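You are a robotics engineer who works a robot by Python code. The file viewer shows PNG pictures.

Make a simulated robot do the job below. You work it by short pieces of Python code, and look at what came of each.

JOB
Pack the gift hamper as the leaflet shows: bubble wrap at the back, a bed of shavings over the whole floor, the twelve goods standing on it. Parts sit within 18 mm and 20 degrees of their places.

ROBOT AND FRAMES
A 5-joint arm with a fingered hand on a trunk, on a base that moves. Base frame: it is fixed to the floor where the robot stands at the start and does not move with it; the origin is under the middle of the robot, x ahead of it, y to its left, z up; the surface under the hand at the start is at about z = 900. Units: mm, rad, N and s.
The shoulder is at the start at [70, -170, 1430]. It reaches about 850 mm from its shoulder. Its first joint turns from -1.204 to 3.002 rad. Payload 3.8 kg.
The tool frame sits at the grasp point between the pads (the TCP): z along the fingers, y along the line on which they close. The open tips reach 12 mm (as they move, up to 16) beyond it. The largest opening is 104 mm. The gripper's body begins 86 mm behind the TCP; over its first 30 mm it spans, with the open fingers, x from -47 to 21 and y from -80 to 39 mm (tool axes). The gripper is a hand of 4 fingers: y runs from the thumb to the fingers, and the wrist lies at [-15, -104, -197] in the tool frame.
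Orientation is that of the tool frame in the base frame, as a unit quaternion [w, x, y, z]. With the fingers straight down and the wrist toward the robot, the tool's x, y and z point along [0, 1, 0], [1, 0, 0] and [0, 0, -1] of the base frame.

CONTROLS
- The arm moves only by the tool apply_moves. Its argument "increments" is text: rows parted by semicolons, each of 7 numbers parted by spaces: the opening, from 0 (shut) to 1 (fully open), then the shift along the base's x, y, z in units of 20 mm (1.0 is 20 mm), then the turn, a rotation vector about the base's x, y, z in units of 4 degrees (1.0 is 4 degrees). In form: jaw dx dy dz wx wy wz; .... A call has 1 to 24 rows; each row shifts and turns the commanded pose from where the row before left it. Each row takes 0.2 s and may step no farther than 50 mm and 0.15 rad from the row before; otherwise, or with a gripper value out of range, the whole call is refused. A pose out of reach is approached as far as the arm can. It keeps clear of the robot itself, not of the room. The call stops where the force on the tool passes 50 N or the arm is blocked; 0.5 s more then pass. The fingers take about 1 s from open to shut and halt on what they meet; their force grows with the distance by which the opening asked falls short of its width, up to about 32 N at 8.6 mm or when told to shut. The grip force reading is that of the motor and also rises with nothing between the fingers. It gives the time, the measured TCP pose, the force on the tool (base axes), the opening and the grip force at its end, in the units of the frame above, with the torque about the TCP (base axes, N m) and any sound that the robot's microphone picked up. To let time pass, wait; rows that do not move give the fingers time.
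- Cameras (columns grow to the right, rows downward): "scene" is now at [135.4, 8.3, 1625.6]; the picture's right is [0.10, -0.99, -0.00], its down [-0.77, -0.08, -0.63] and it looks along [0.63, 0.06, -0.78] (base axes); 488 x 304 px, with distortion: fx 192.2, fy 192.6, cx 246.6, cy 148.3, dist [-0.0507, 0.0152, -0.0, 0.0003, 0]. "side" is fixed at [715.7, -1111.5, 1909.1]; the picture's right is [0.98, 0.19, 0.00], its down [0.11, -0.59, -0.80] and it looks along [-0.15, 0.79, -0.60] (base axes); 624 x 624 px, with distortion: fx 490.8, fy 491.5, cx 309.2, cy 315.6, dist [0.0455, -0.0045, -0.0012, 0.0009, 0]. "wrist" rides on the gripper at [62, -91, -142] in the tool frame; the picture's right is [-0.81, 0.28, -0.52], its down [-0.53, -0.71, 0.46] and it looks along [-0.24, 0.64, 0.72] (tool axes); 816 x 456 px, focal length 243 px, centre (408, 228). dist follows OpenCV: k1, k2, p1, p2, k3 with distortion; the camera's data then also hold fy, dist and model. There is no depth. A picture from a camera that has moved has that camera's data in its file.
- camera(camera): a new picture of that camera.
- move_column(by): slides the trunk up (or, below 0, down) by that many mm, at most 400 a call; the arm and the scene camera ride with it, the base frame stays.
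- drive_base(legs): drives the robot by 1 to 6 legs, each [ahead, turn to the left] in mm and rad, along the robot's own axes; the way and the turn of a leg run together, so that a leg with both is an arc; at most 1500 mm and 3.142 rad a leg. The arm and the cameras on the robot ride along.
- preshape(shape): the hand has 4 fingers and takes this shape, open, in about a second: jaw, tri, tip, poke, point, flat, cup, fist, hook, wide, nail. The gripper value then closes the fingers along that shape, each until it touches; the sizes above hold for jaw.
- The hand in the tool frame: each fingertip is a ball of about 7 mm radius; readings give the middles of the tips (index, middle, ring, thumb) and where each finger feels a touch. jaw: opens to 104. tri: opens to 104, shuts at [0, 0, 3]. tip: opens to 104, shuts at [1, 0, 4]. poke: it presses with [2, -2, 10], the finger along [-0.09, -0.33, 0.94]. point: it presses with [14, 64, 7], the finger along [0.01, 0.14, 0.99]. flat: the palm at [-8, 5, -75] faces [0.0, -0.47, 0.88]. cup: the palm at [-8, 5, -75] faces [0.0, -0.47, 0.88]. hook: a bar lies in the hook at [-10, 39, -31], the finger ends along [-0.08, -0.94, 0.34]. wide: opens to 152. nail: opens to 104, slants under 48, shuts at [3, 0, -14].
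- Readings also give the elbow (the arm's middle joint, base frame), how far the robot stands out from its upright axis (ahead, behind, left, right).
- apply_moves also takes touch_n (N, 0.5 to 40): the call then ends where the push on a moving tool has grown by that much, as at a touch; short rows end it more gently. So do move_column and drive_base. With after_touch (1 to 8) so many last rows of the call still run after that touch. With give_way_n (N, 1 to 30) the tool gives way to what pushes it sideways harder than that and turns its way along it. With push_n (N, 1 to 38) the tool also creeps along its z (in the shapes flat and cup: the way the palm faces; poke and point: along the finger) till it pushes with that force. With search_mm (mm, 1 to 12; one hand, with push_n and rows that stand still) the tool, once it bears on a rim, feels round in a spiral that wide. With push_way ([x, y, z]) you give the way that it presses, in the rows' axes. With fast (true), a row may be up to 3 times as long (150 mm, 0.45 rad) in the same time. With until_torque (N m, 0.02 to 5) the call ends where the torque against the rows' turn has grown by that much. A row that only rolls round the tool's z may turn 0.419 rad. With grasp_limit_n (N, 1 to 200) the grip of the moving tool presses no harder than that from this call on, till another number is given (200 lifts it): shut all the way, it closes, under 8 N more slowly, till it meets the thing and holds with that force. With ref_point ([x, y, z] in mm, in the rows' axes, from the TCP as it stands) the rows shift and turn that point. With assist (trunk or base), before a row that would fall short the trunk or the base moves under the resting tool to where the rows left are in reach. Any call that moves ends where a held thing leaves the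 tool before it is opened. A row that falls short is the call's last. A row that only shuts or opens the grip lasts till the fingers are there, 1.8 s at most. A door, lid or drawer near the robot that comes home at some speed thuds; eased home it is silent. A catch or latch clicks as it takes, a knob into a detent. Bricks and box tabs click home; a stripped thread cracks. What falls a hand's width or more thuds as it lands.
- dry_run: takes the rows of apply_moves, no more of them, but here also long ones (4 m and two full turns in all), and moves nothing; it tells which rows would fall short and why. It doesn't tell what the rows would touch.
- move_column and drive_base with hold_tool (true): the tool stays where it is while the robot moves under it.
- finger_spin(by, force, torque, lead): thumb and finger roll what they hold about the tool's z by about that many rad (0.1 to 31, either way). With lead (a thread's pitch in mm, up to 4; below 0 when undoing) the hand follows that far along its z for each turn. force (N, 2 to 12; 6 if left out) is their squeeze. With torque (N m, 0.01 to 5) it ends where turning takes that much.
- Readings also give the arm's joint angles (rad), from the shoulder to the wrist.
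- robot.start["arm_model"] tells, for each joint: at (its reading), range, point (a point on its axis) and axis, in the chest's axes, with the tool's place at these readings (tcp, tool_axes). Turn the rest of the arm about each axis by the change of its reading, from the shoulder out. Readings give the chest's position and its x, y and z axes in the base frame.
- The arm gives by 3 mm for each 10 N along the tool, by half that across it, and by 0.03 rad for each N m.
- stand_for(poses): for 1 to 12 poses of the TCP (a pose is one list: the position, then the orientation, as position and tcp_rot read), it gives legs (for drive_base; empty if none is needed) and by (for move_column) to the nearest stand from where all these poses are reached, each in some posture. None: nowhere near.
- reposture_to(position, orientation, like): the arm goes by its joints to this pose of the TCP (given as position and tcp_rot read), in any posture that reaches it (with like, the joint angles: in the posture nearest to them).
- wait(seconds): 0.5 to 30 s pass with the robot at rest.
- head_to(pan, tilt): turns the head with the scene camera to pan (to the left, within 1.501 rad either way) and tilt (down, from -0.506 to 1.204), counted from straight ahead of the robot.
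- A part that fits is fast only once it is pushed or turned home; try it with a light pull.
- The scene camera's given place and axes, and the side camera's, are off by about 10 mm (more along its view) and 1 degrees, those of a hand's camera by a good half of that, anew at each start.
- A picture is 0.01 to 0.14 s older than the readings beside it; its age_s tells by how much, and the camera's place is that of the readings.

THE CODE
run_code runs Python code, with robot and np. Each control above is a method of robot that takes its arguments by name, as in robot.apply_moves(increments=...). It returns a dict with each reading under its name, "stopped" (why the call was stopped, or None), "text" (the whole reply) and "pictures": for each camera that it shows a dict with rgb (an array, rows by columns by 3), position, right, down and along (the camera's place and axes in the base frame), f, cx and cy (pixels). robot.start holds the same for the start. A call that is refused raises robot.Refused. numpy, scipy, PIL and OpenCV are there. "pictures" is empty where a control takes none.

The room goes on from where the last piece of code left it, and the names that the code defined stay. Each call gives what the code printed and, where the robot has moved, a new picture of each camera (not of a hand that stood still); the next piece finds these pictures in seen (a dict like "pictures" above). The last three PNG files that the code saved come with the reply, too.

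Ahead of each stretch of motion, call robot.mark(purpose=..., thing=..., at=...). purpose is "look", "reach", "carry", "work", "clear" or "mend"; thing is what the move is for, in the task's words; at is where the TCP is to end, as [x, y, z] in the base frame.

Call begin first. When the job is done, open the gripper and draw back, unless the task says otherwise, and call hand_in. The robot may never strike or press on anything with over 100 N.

Request:
begin()

```text
The code runs in /workdir/runs/start0.
time_s: 0.0
position: [589.8, -395.0, 1153.1]
tcp_rot: [0.0, 0.707, 0.707, 0.0]
force: [0.3, 0.2, 0.0]
torque: [-0.02, 0.01, 0.01]
finger_gap: 103.7
finger_force: 0.0
shape: jaw
fingertips: [[6.1, 57.4, 2.4], [-11.0, 59.2, 3.9], [-28.0, 58.9, -0.2], [0.4, -59.3, 1.9]]
joint angles: [-0.925, 2.438, 0.0, 1.566, 0.0, 0.005, 2.438]
elbow: [294.2, -389.1, 1559.7]
trunk travel left (down, up): [-883.0, 57.0]
robot x, y, heading: [0.7, -5.0, 0.002]
stands out: [665.0, 272.0, 309.0, 471.0]
chest position: [0.3, -0.6, 1429.6]
chest axes: [[1.0, 0.0, -0.0001], [0.0, 1.0, 0.0002], [0.0001, -0.0002, 1.0]]
head pan, tilt: [0.103, 0.887]
at 0 s; pictures: scene, wrist, side
```

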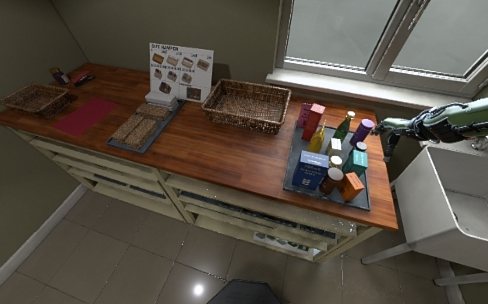

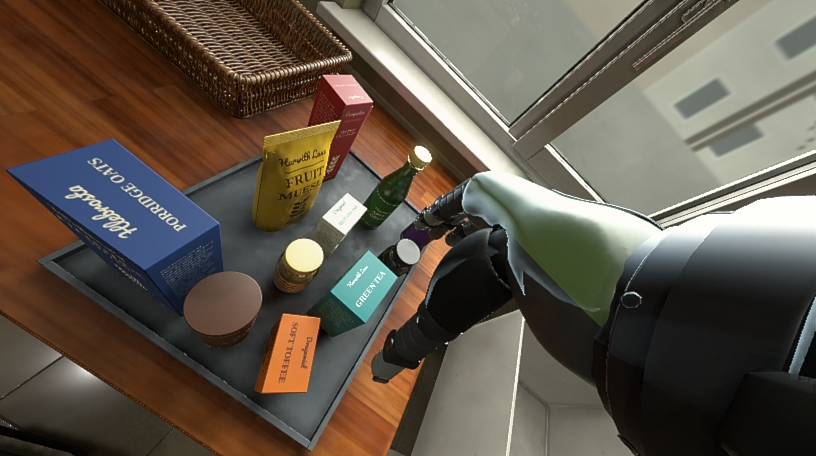

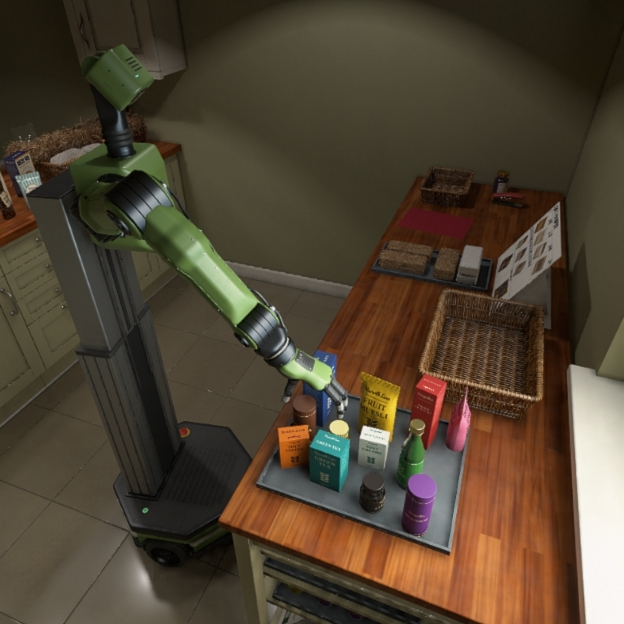

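```python
import numpy as np, cv2, os
from PIL import Image
s=robot.start
for k,v in s.items():
    if k!='pictures': print(k, ':', v)
for c,p in s['pictures'].items():
    print(c,{k:(v if k!='rgb' else v.shape) for k,v in p.items()})
print(os.getcwd(), os.listdir('.'))
def crop(p,x0,y0,x1,y1,sc,name):
    im=p['rgb'] if isinstance(p,dict) else p
    im=np.asarray(im)[y0:y1,x0:x1]
    im=cv2.resize(im,None,fx=sc,fy=sc,interpolation=cv2.INTER_CUBIC)
    Image.fromarray(im).save(name)
P0=s['pictures']
crop(P0['scene'],90,30,310,160,5,'a.png')
crop(P0['side'],240,330,500,570,4,'b.png')
crop(P0['side'],360,150,600,420,4,'c.png')
```

```text
stopped : None
text : time_s: 0.0
position: [589.8, -395.0, 1153.1]
tcp_rot: [0.0, 0.707, 0.707, 0.0]
force: [0.3, 0.2, 0.0]
torque: [-0.02, 0.01, 0.01]
finger_gap: 103.7
finger_force: 0.0
shape: jaw
fingertips: [[6.1, 57.4, 2.4], [-11.0, 59.2, 3.9], [-28.0, 58.9, -0.2], [0.4, -59.3, 1.9]]
joint angles: [-0.925, 2.438, 0.0, 1.566, 0.0, 0.005, 2.438]
elbow: [294.2, -389.1, 1559.7]
trunk travel left (down, up): [-883.0, 57.0]
robot x, y, heading: [0.7, -5.0, 0.002]
stands out: [665.0, 272.0, 309.0, 471.0]
chest position: [0.3, -0.6, 1429.6]
chest axes: [[1.0, 0.0, -0.0001], [0.0, 1.0, 0.0002], [0.0001, -0.0002, 1.0]]
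head pan, tilt: [0.103, 0.887]
time_s : 0.0
position : [589.8, -395.0, 1153.1]
tcp_rot : [0.0, 0.707, 0.707, 0.0]
force : [0.3, 0.2, 0.0]
torque : [-0.02, 0.01, 0.01]
finger_gap : 103.7
finger_force : 0.0
shape : jaw
fingertips : [[6.1, 57.4, 2.4], [-11.0, 59.2, 3.9], [-28.0, 58.9, -0.2], [0.4, -59.3, 1.9]]
joint angles : [-0.925, 2.438, 0.0, 1.566, 0.0, 0.005, 2.438]
elbow : [294.2, -389.1, 1559.7]
trunk travel left (down, up) : [-883.0, 57.0]
robot x, y, heading : [0.7, -5.0, 0.002]
stands out : [665.0, 272.0, 309.0, 471.0]
chest position : [0.3, -0.6, 1429.6]
chest axes : [[1.0, 0.0, -0.0001], [0.0, 1.0, 0.0002], [0.0001, -0.0002, 1.0]]
head pan, tilt : [0.103, 0.887]
arm_model : {'at': [-0.92502, 2.43875, 0.0, 1.56608, 0.0, 0.00471, 2.43857], 'range': [[-1.15192, 2.96706], [-0.40143, 2.56563], [0.0, 0.0], [0.03491, 2.51327], [0.0, 0.0], [-2.00713, 2.00713], [-3.00197, 3.00197]], 'point': [[69.9, -100.1, 0.1], [69.9, -169.2, 0.1], [132.0, -235.1, 46.9], [294.6, -388.7, 132.4], [367.4, -408.1, 73.9], [484.0, -408.8, -79.6], [517.1, -408.8, -123.6]], 'axis': [[0.0, -1.0, 0.0002], [-0.6019, 0.0002, 0.7986], [0.0, 0.0, 0.0], [0.5162, 0.7631, 0.3889], [0.0, 0.0, 0.0], [0.5162, 0.7631, 0.3889], [0.6018, -0.0001, -0.7986]], 'slides': [False, False, False, False, False, False, False], 'tcp': [588.4, -393.8, -276.9], 'tool_axes': [[-0.0001, 1.0, -0.0002], [1.0, 0.0001, 0.0], [0.0, -0.0002, -1.0]]}
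scene {'position': array([ 135.4,    8.3, 1625.6]), 'right': array([ 1.022e-01, -9.948e-01, -2.000e-04]), 'down': array([-0.7715, -0.0791, -0.6313]), 'along': array([ 0.628 ,  0.0647, -0.7755]), 'f': 192.2, 'cx': 246.6, 'cy': 148.3, 'fy': 192.6, 'dist': array([-0.0507,  0.0152, -0.    ,  0.0003,  0.    ]), 'model': 'radial', 'age_s': 0.035, 'rgb': (304, 488, 3)}
wrist {'position': array([ 497.6, -331. , 1295.1]), 'right': array([ 0.2757, -0.8101,  0.5174]), 'down': array([-0.7137, -0.5331, -0.4543]), 'along': array([ 0.6439, -0.2441, -0.7251]), 'f': 243.2, 'cx': 408.0, 'cy': 228.0, 'age_s': 0.045, 'rgb': (456, 816, 3)}
side {'position': array([  715.7, -1111.5,  1909.1]), 'right': array([0.9822, 0.1877, 0.    ]), 'down': array([ 0.112 , -0.5862, -0.8024]), 'along': array([-0.1506,  0.7881, -0.5968]), 'f': 490.8, 'cx': 309.2, 'cy': 315.6, 'fy': 491.5, 'dist': array([ 0.0455, -0.0045, -0.0012,  0.0009,  0.    ]), 'model': 'radial', 'age_s': 0.093, 'rgb': (624, 624, 3)}
/workdir/runs/start0 ['now.json', '.link', '.new', '.mark', '.shown', 'printed.txt', 'pics']
at 0 s; pictures: a.png, b.png, c.png
```

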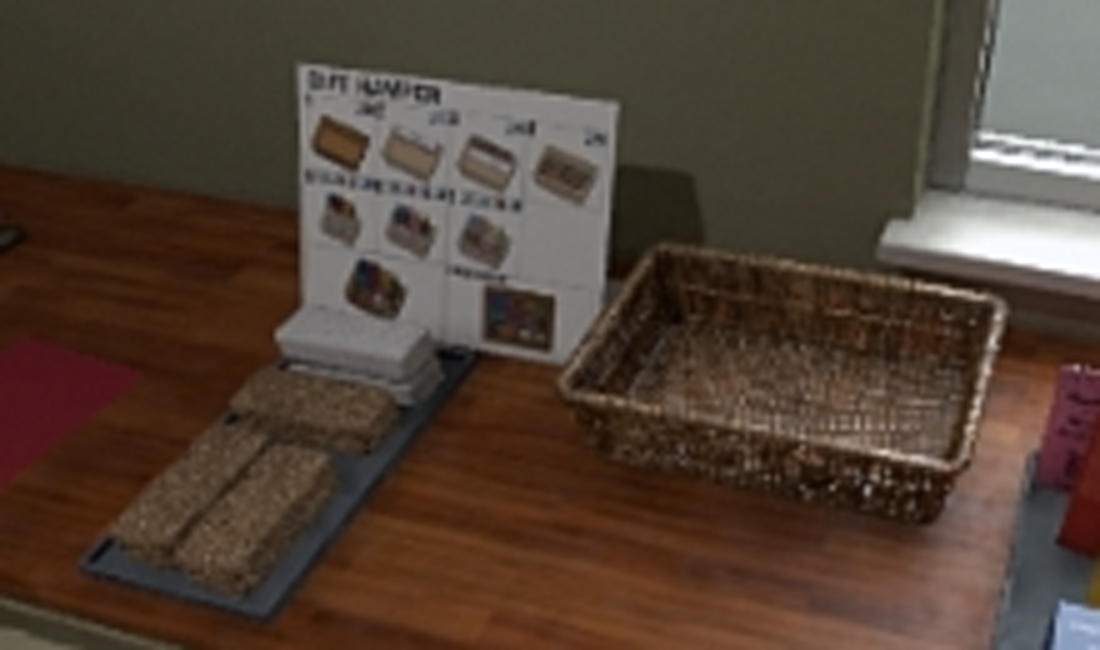

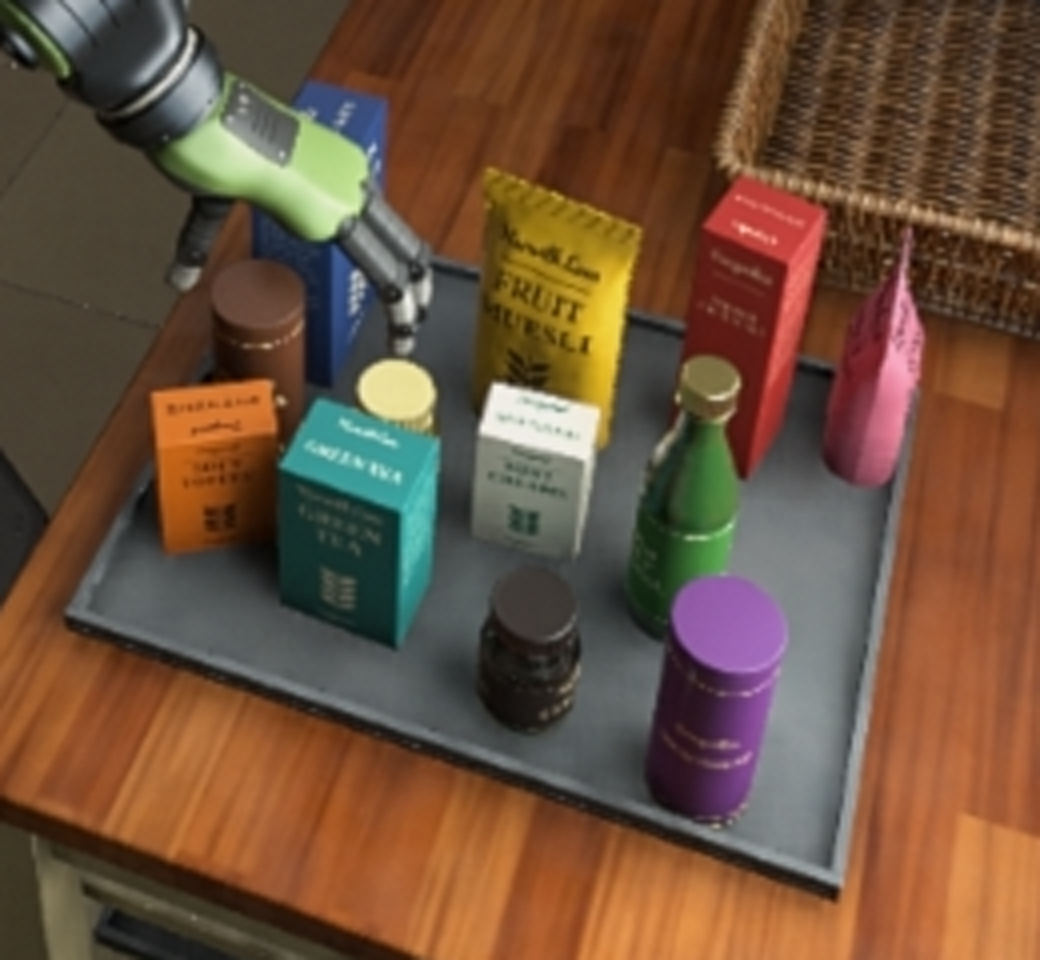

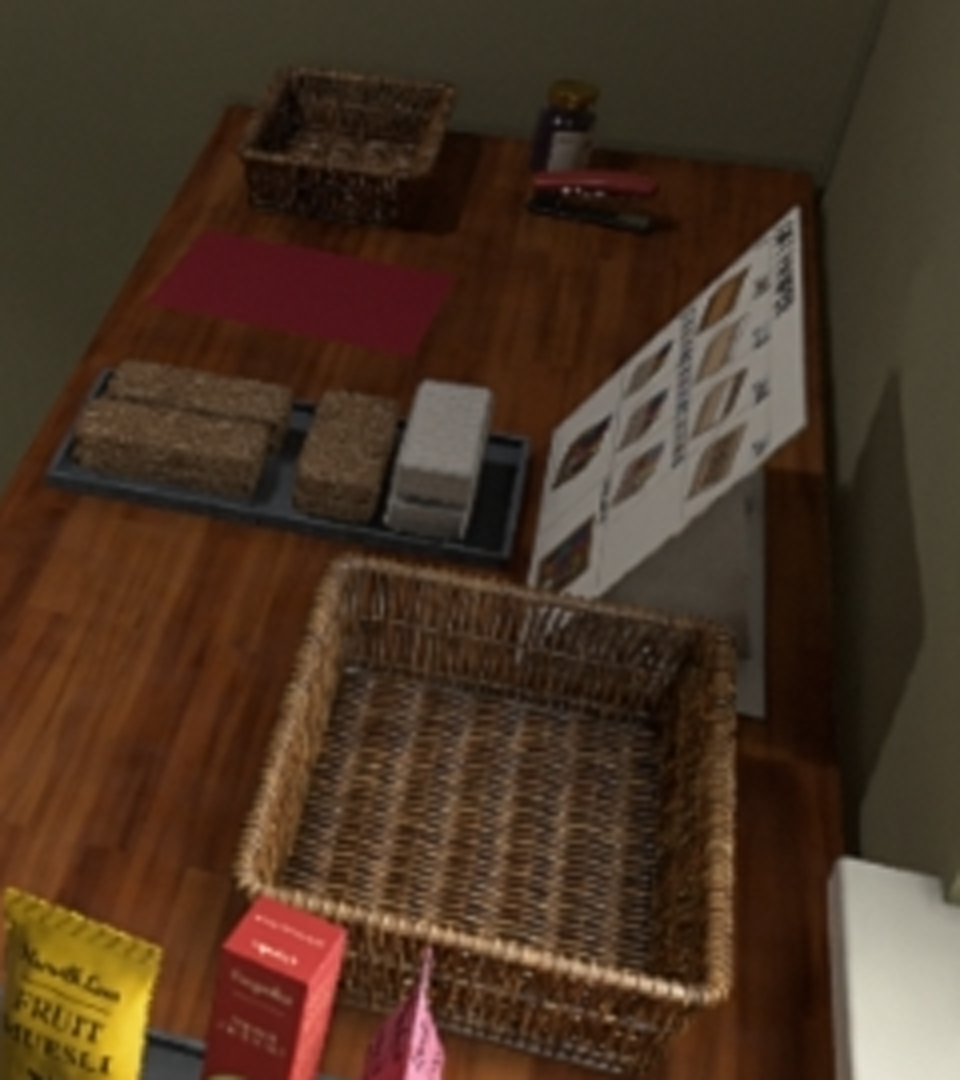

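```python
from scipy.spatial.transform import Rotation as Rot
from scipy.optimize import least_squares
np.set_printoptions(precision=3,suppress=True,linewidth=160)
def camK(p):
    return np.array([[p['f'],0,p['cx']],[0,p.get('fy',p['f']),p['cy']],[0,0,1.]]), np.array(p.get('dist',np.zeros(5)),float)
def camR(p):
    R=np.array([p['right'],p['down'],p['along']],float)
    u,s_,vt=np.linalg.svd(R); return u@vt
def proj(p,X):
    X=np.atleast_2d(np.array(X,float)); K,d=camK(p)
    Xc=(X-p['position'])@camR(p).T
    uv,_=cv2.projectPoints(Xc,np.zeros(3),np.zeros(3),K,d)
    return uv.reshape(-1,2)
def ray(p,uv):
    K,d=camK(p)
    n=cv2.undistortPointsIter(np.array(uv,float).reshape(-1,1,2),K,d,None,None,(3,50,1e-9)).reshape(-1,2)
    v=np.c_[n,np.ones(len(n))]@camR(p)
    return v/np.linalg.norm(v,axis=1)[:,None]
def onz(p,uv,z):
    v=ray(p,uv); t=(z-p['position'][2])/v[:,2]
    return p['position']+v*t[:,None]
def tri(obs):
    A=np.zeros((3,3));b=np.zeros(3)
    for p,uv in obs:
        v=ray(p,uv)[0];M=np.eye(3)-np.outer(v,v);A+=M;b+=M@p['position']
    X=np.linalg.solve(A,b)
    return X,[np.round(proj(p,X)[0]-uv,1) for p,uv in obs]
def ortho(p,z,x0,x1,y0,y1,res=1.0):
    # rows: x from x1 (top) down to x0 ; cols: y from y1 (left) to y0
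    xs=np.arange(x1,x0,-res);ys=np.arange(y1,y0,-res)
    Y,X=np.meshgrid(ys,xs)
    W=np.c_[X.ravel(),Y.ravel(),np.full(X.size,z)]
    uv=proj(p,W).reshape(X.shape+(2,)).astype(np.float32)
    front=((W-p['position'])@p['along']).reshape(X.shape)>1
    im=cv2.remap(np.asarray(p['rgb']),uv[...,0],uv[...,1],cv2.INTER_CUBIC)
    im[~front]=0
    return im
def grid(im,x1,y1,res,step=100):
    im=im.copy();h,w=im.shape[:2]
    for x in np.arange(np.floor(x1/step)*step,x1-h*res,-step):
        r=int(round((x1-x)/res));cv2.line(im,(0,r),(w,r),(0,255,255),1);cv2.putText(im,str(int(x)),(2,r-2),0,0.4,(0,255,255),1)
    for y in np.arange(np.floor(y1/step)*step,y1-w*res,-step):
        c=int(round((y1-y)/res));cv2.line(im,(c,0),(c,h),(0,255,255),1);cv2.putText(im,str(int(y)),(c+2,12),0,0.4,(0,255,255),1)
    return im
def save(im,n): Image.fromarray(im).save(n)
save(grid(ortho(P0['scene'],900,250,1250,-700,1100,1.3),1250,1100,1.3),'a.png')
save(grid(ortho(P0['side'],900,250,1250,-700,1100,1.3),1250,1100,1.3),'b.png')
```

```text
at 0 s; pictures: a.png, b.png
```

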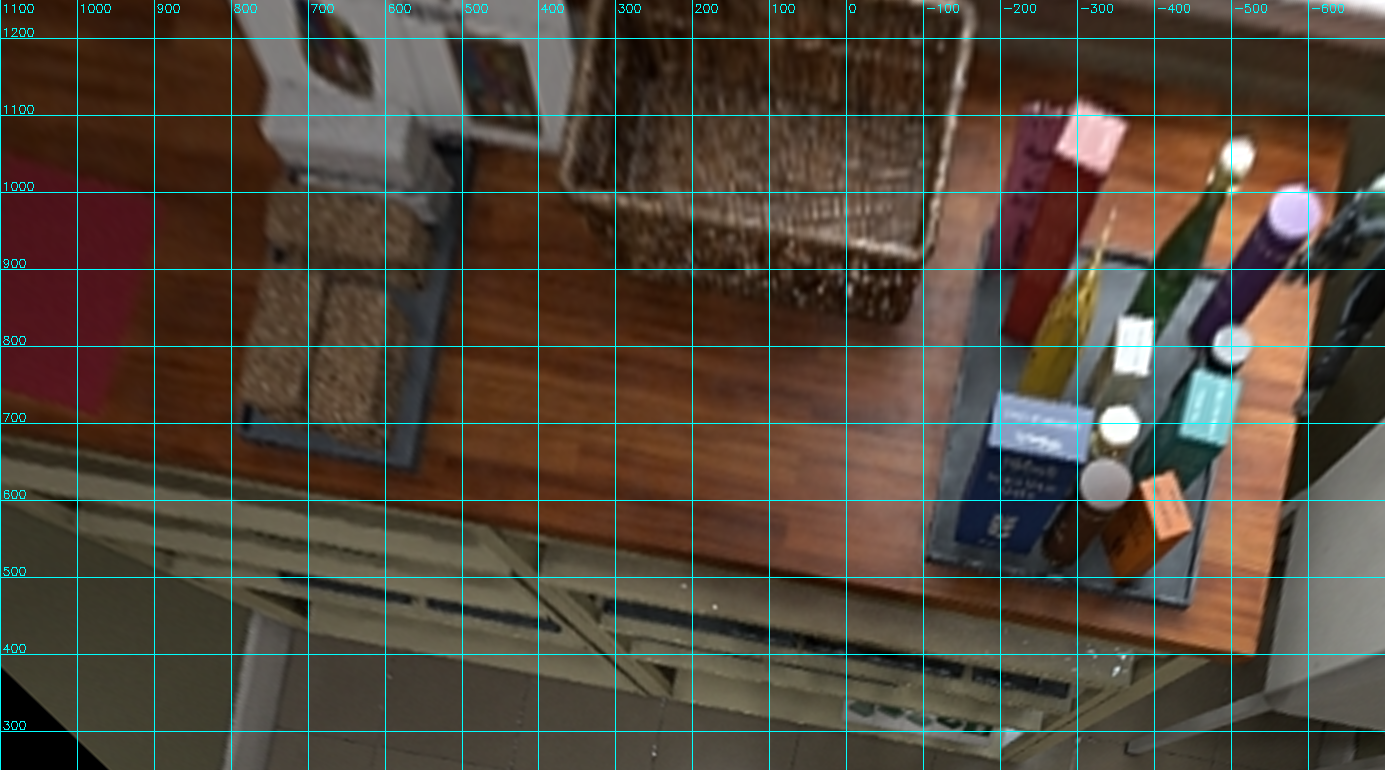

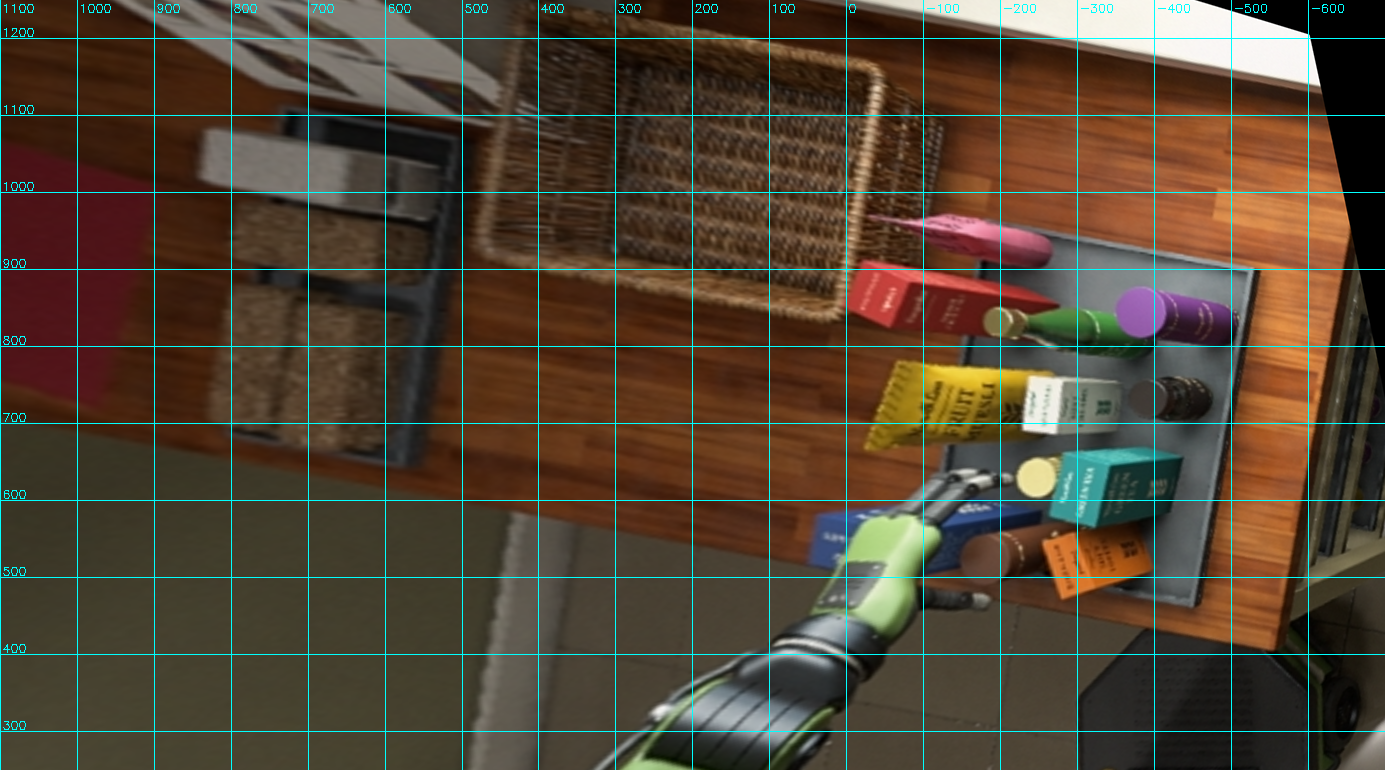

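```python
AM=s['arm_model']
JI=[0,1,3,5,6]
q0=np.array(AM['at'])[JI];JP=np.array(AM['point'])[JI];JA=np.array(AM['axis'])[JI];JA=JA/np.linalg.norm(JA,axis=1)[:,None]
JR=np.array(AM['range'])[JI]
T0p=np.array(AM['tcp']);T0R=np.array(AM['tool_axes']).T
u_,_,vt_=np.linalg.svd(T0R);T0R=u_@vt_
def rodr(a,t):
    K=np.array([[0,-a[2],a[1]],[a[2],0,-a[0]],[-a[1],a[0],0]])
    return np.eye(3)+np.sin(t)*K+(1-np.cos(t))*K@K
def fk(q,full=False):
    R=np.eye(3);t=np.zeros(3);pts=[];axs=[]
    for i in range(5):
        pts.append(R@JP[i]+t);axs.append(R@JA[i])
        Ri=rodr(JA[i],q[i]-q0[i]);ti=JP[i]-Ri@JP[i]
        t=R@ti+t;R=R@Ri
    if full: return R@T0p+t,R@T0R,np.array(pts),np.array(axs)
    return R@T0p+t,R@T0R
for q in [np.zeros(5),q0]:
    p,R,pts,axs=fk(q,True);print(p);print(R);print(pts);print(axs)
crop(P0['side'],0,30,330,600,2,'a.png')
crop(P0['scene'],150,180,420,304,4,'b.png')
```

```text
[  34.708 -154.243 -843.299]
[[ 0.     0.799 -0.602]
 [ 1.    -0.    -0.   ]
 [-0.    -0.602 -0.799]]
[[  69.9   -100.1      0.1  ]
 [  69.911 -169.2      0.106]
 [  99.575 -169.213 -339.444]
 [  69.934 -169.253 -622.89 ]
 [  69.984 -169.239 -677.95 ]]
[[ 0. -1.  0.]
 [-1.  0. -0.]
 [-0. -1.  0.]
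 [-0. -1.  0.]
 [ 0. -0. -1.]]
[ 588.4 -393.8 -276.9]
[[-0.  1.  0.]
 [ 1.  0. -0.]
 [-0. -0. -1.]]
[[  69.9 -100.1    0.1]
 [  69.9 -169.2    0.1]
 [ 294.6 -388.7  132.4]
 [ 484.  -408.8  -79.6]
 [ 517.1 -408.8 -123.6]]
[[ 0.    -1.     0.   ]
 [-0.602  0.     0.799]
 [ 0.516  0.763  0.389]
 [ 0.516  0.763  0.389]
 [ 0.602 -0.    -0.799]]
at 0 s; pictures: a.png, b.png
```

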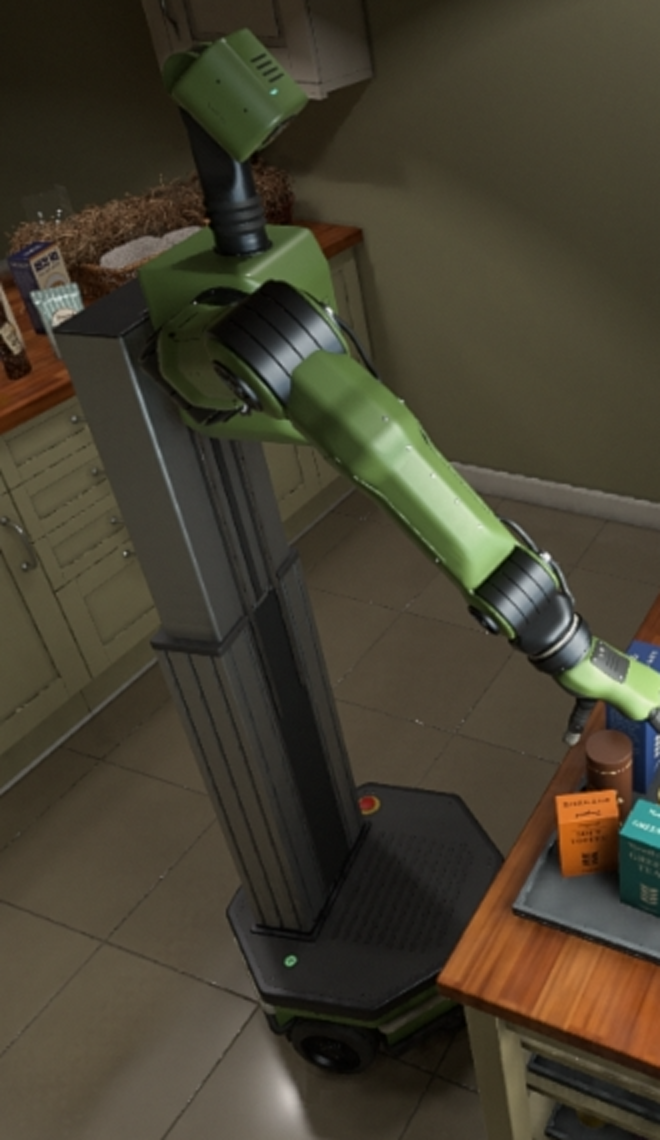

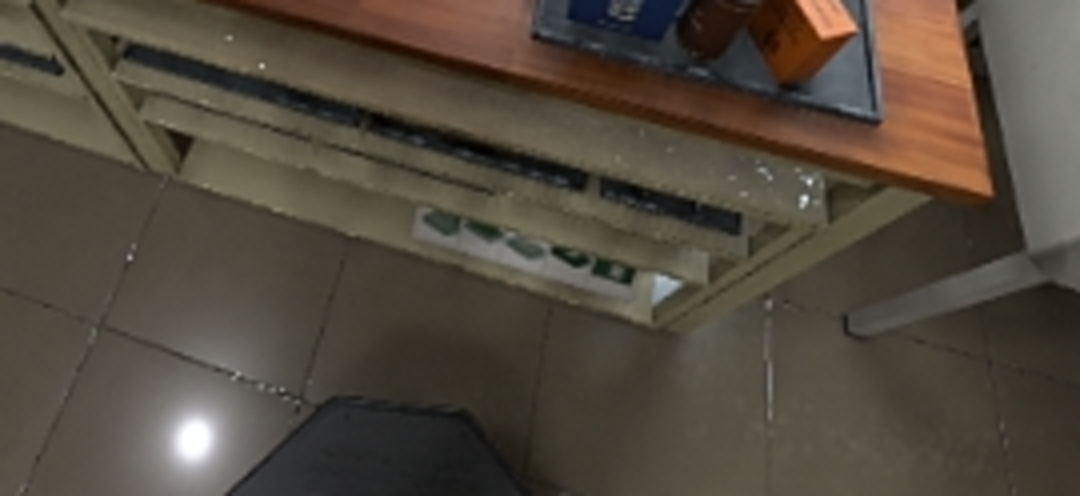

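```python
def uc(pts,x0,y0,sc): 
    return (np.array(pts,float)+0.5)/sc-0.5+np.array([x0,y0])
for z in [200,250,300,350]:
    print(z);print(onz(P0['side'],uc([(357,783),(458,793),(503,865),(228,912),(262,993),(355,1013),(437,975)],0,30,2),z).round())
    print(onz(P0['scene'],uc([(332,397),(466,408),(225,496),(530,496)],150,180,4),z).round())
print(onz(P0['scene'],uc([(165,175),(655,328),(680,335),(848,335)],150,180,4),0).round())
print(onz(P0['scene'],uc([(990,197),(200,0)],150,180,4),900).round())
save(grid(ortho(P0['side'],0,-900,900,-900,1800,2.2),900,1800,2.2,200),'a.png')
save(grid(ortho(P0['scene'],0,-100,1200,-900,1800,2.2),1200,1800,2.2,200),'b.png')
```

```text
200
[[-146.  251.  200.]
 [  86.  265.  200.]
 [ 239.   99.  200.]
 [-263. -106.  200.]
 [-117. -250.  200.]
 [  66. -256.  200.]
 [ 187. -159.  200.]]
[[ 237.  107.  200.]
 [ 243. -102.  200.]
 [  97.  246.  200.]
 [ 143. -200.  200.]]
250
[[-121.  211.  250.]
 [ 105.  225.  250.]
 [ 253.   64.  250.]
 [-235. -135.  250.]
 [ -92. -275.  250.]
 [  85. -281.  250.]
 [ 202. -187.  250.]]
[[ 233.  104.  250.]
 [ 240.  -98.  250.]
 [  98.  237.  250.]
 [ 143. -193.  250.]]
300
[[ -96.  171.  300.]
 [ 123.  184.  300.]
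 [ 267.   28.  300.]
 [-206. -165.  300.]
 [ -68. -301.  300.]
 [ 104. -306.  300.]
 [ 218. -215.  300.]]
[[ 230.  100.  300.]
 [ 236.  -94.  300.]
 [  99.  229.  300.]
 [ 142. -186.  300.]]
350
[[ -71.  131.  350.]
 [ 142.  144.  350.]
 [ 281.   -7.  350.]
 [-177. -194.  350.]
 [ -44. -326.  350.]
 [ 123. -331.  350.]
 [ 233. -243.  350.]]
[[ 226.   97.  350.]
 [ 232.  -90.  350.]
 [ 101.  221.  350.]
 [ 142. -178.  350.]]
[[ 602.  525.    0.]
 [ 418. -464.    0.]
 [ 410. -510.    0.]
 [ 437. -825.    0.]]
[[ 397. -527.  900.]
 [ 529.  253.  900.]]
at 0 s; pictures: a.png, b.png
```

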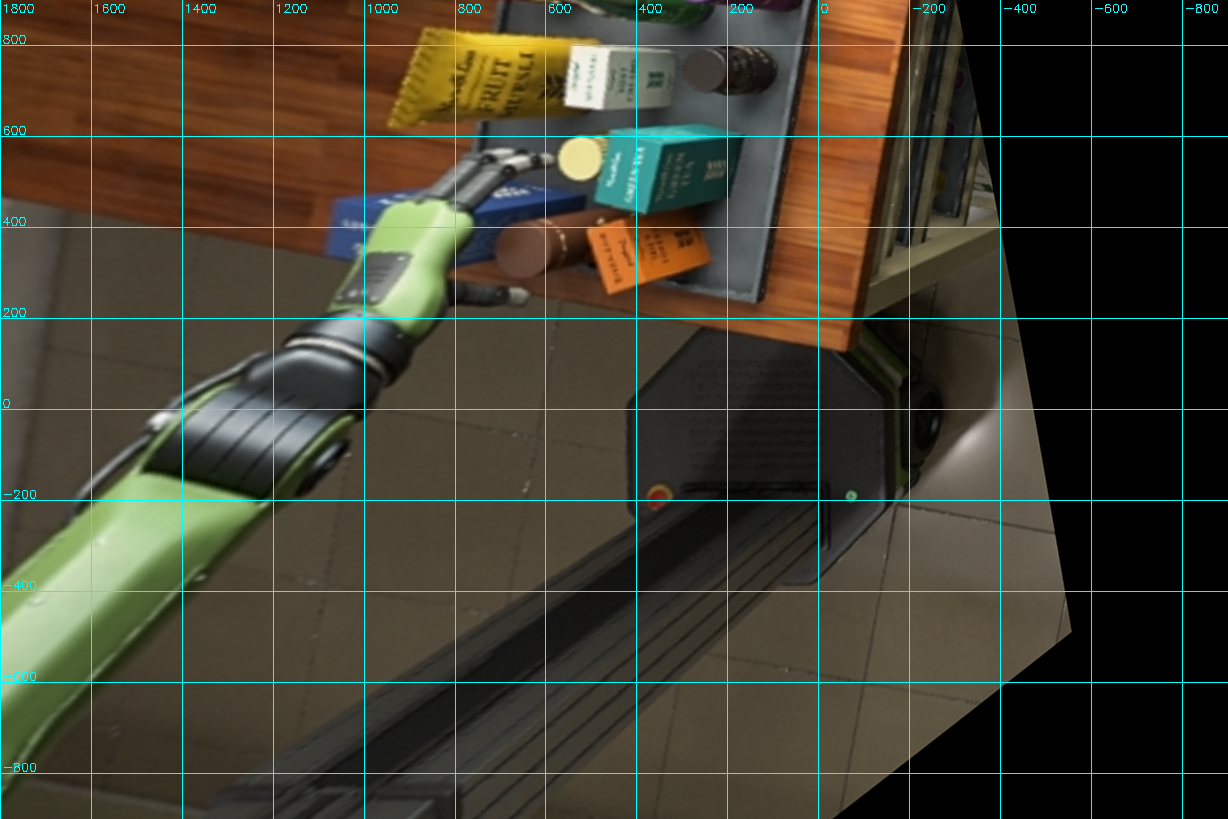

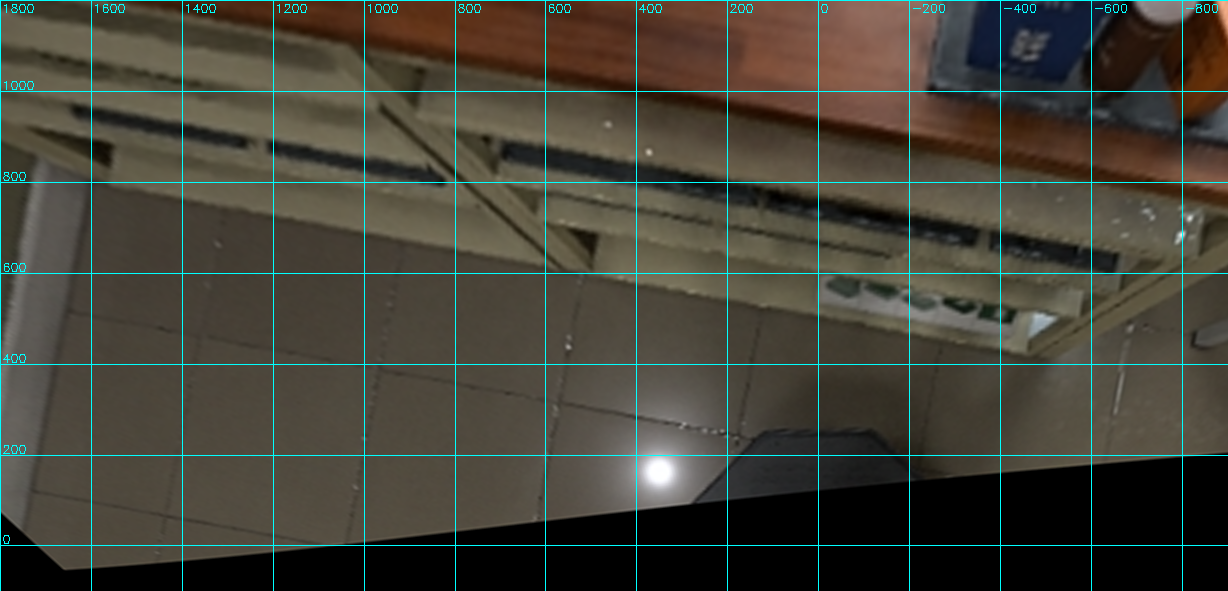

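```python
import time
def dr(t):
    try:
        r=robot.dry_run(increments=t);print(t,'->',r['text'])
    except Exception as e: print('ERR',e)
dr("1 0 10 0 0 0 0")
dr("1 0 0 -3 0 0 0")
dr("1 0 0 -8 0 0 0")
dr("1 0 0 0 0 0 5")
dr("1 0 0 0 0 0 -5")
dr("1 5 0 0 0 0 0")
def quat(R):
    q=Rot.from_matrix(R).as_quat();return [float(q[3]),float(q[0]),float(q[1]),float(q[2])]
def Rq(q): return Rot.from_quat([q[1],q[2],q[3],q[0]]).as_matrix()
def Rz(t): return rodr(np.array([0,0,1.]),t)
RD=np.array([[0,1,0],[1,0,0],[0,0,-1.]])
Rt=Rz(np.radians(-10))@RD
for ps in [[[1000,640,970]],[[1110,190,950]],[[1000,640,970],[1110,190,950]]]:
    r=robot.stand_for(poses=[list(p)+quat(Rt) for p in ps]);print(r['text'])
print([m for m in dir(robot) if not m.startswith('_')])
```

```text
1 0 10 0 0 0 0 -> would fall short: row 1 (row 1: joint 2 at its end (1 is at the shoulder); short by 143.0 mm and 0.0 rad; no clear posture reaches the last pose from here; with assist the robot looks for a place from which the rows are in reach)
fingertips at the last pose, as now bent (base frame): [[647.0, -188.0, 1150.0], [648.0, -205.0, 1149.0], [648.0, -222.0, 1153.0], [530.0, -194.0, 1151.0]]
1 0 0 -3 0 0 0 -> would fall short: row 1 (row 1: the arm can't take that pose from this posture; short by 55.0 mm and 0.0 rad; no clear posture reaches the last pose from here; it does with the tool turned by [-0.524, 0.0, 0.0] rad about the base axes; with assist the robot looks for a place from which the rows are in reach)
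fingertips at the last pose, as now bent (base frame): [[647.0, -388.0, 1090.0], [648.0, -405.0, 1089.0], [648.0, -422.0, 1093.0], [530.0, -394.0, 1091.0]]
1 0 0 -8 0 0 0 -> would fall short: row 1 (row 1: the arm can't take that pose from this posture; short by 155.0 mm and 0.0 rad; no clear posture reaches the last pose from here; it does with the tool turned by [-0.367, 0.367, 0.0] rad about the base axes; with assist the robot looks for a place from which the rows are in reach)
fingertips at the last pose, as now bent (base frame): [[647.0, -388.0, 990.0], [648.0, -405.0, 989.0], [648.0, -422.0, 993.0], [530.0, -394.0, 991.0]]
1 0 0 0 0 0 5 -> would fall short: row 1 (row 1: the arm can't take that pose from this posture; short by 1.0 mm and 0.332 rad; the last pose is in reach with the trunk moved by -100.0 mm; with assist the robot looks for a place from which the rows are in reach)
fingertips at the last pose, as now bent (base frame): [[641.0, -369.0, 1150.0], [648.0, -384.0, 1149.0], [654.0, -400.0, 1153.0], [533.0, -414.0, 1151.0]]
1 0 0 0 0 0 -5 -> would fall short: row 1 (row 1: the arm can't take that pose from this posture; short by 1.0 mm and 0.332 rad; no clear posture reaches the last pose from here; with assist the robot looks for a place from which the rows are in reach)
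fingertips at the last pose, as now bent (base frame): [[645.0, -408.0, 1150.0], [640.0, -425.0, 1149.0], [634.0, -441.0, 1153.0], [533.0, -374.0, 1151.0]]
1 5 0 0 0 0 0 -> would fall short: row 1 (row 1: the arm can't take that pose from this posture; short by 95.0 mm and 0.0 rad; no clear posture reaches the last pose from here; it does with the base 100.0 mm ahead and 0.0 to the left; with assist the robot looks for a place from which the rows are in reach)
fingertips at the last pose, as now bent (base frame): [[747.0, -388.0, 1150.0], [748.0, -405.0, 1149.0], [748.0, -422.0, 1153.0], [630.0, -394.0, 1151.0]]
legs: [[0.0, 1.25], [711.5, 0.0], [0.0, -0.726]]
by: -300.0
legs: None
by: None
legs: None
by: None
['Refused', 'start']
at 0 s; pictures: scene, wrist, side
```

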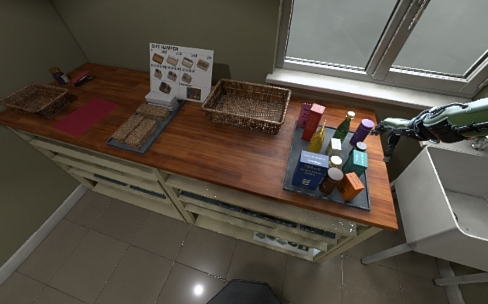

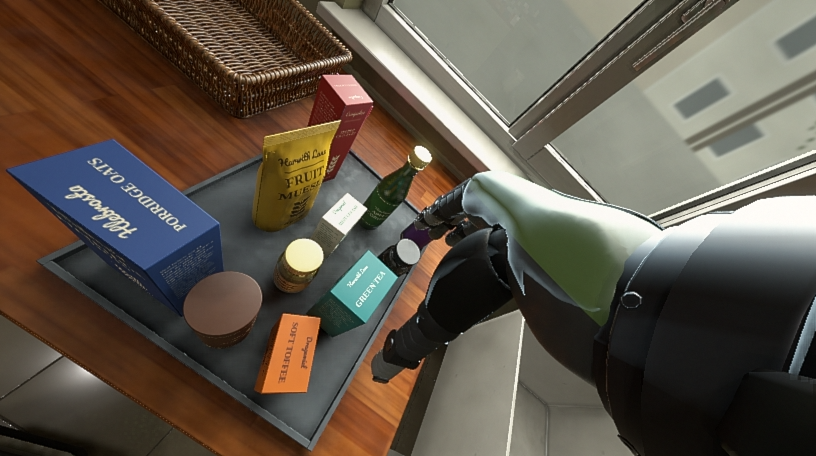

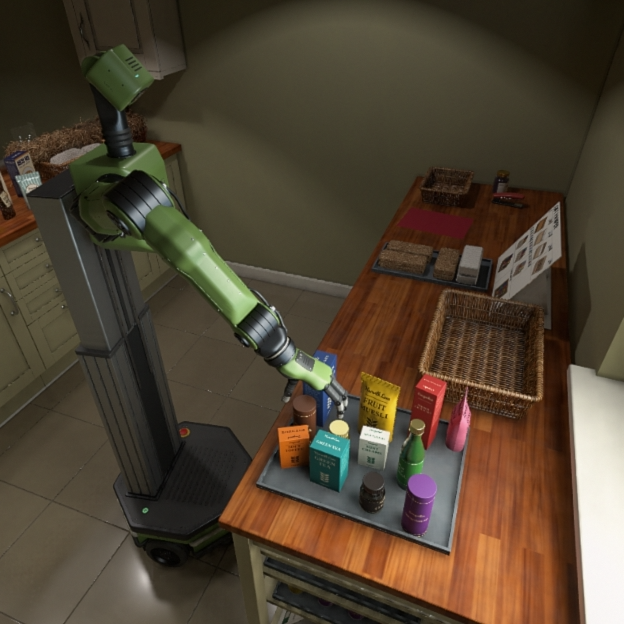

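```python
def cropg(p,x0,y0,x1,y1,sc,name=None,step=10,gain=1.0,pts=None,lines=None,gam=1.0):
    im=np.asarray(p['rgb'] if isinstance(p,dict) else p)[y0:y1,x0:x1]
    im=cv2.resize(im,None,fx=sc,fy=sc,interpolation=cv2.INTER_CUBIC).astype(float)
    im=(np.clip(im*gain/255,0,1)**gam*255).astype(np.uint8).copy()
    T=lambda u,v:(int(round((u-x0+0.5)*sc-0.5)),int(round((v-y0+0.5)*sc-0.5)))
    if step:
      for x in range((x0//step+1)*step,x1,step):
        c=T(x,0)[0];cv2.line(im,(c,0),(c,8),(0,255,255),1)
        if x%(2*step)==0: cv2.putText(im,str(x),(c-12,20),0,0.4,(0,255,255),1)
      for y in range((y0//step+1)*step,y1,step):
        r=T(0,y)[1];cv2.line(im,(0,r),(8,r),(0,255,255),1)
        if y%(2*step)==0: cv2.putText(im,str(y),(10,r+4),0,0.4,(0,255,255),1)
    if lines is not None:
        for L in lines:
            col=(0,255,0)
            if isinstance(L,tuple): L,col=L
            pp=np.array([[((u-x0+0.5)*sc-0.5)*16,((v-y0+0.5)*sc-0.5)*16] for u,v in L]).clip(-1e6,1e6).astype(np.int32)
            cv2.polylines(im,[pp],False,col,1,cv2.LINE_AA,4)
    if pts is not None:
        for u,v in pts: cv2.circle(im,T(u,v),3,(255,0,255),1)
    if name: save(im,name)
    return im
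_=cropg(P0['scene'],270,90,420,240,8,'a.png',gam=0.8)
_=cropg(P0['wrist'],0,60,260,320,5,'b.png',gam=0.8)
_=cropg(P0['wrist'],220,60,480,456,4,'c.png',gam=0.8)
```

```text
at 0 s; pictures: a.png, b.png, c.png
```

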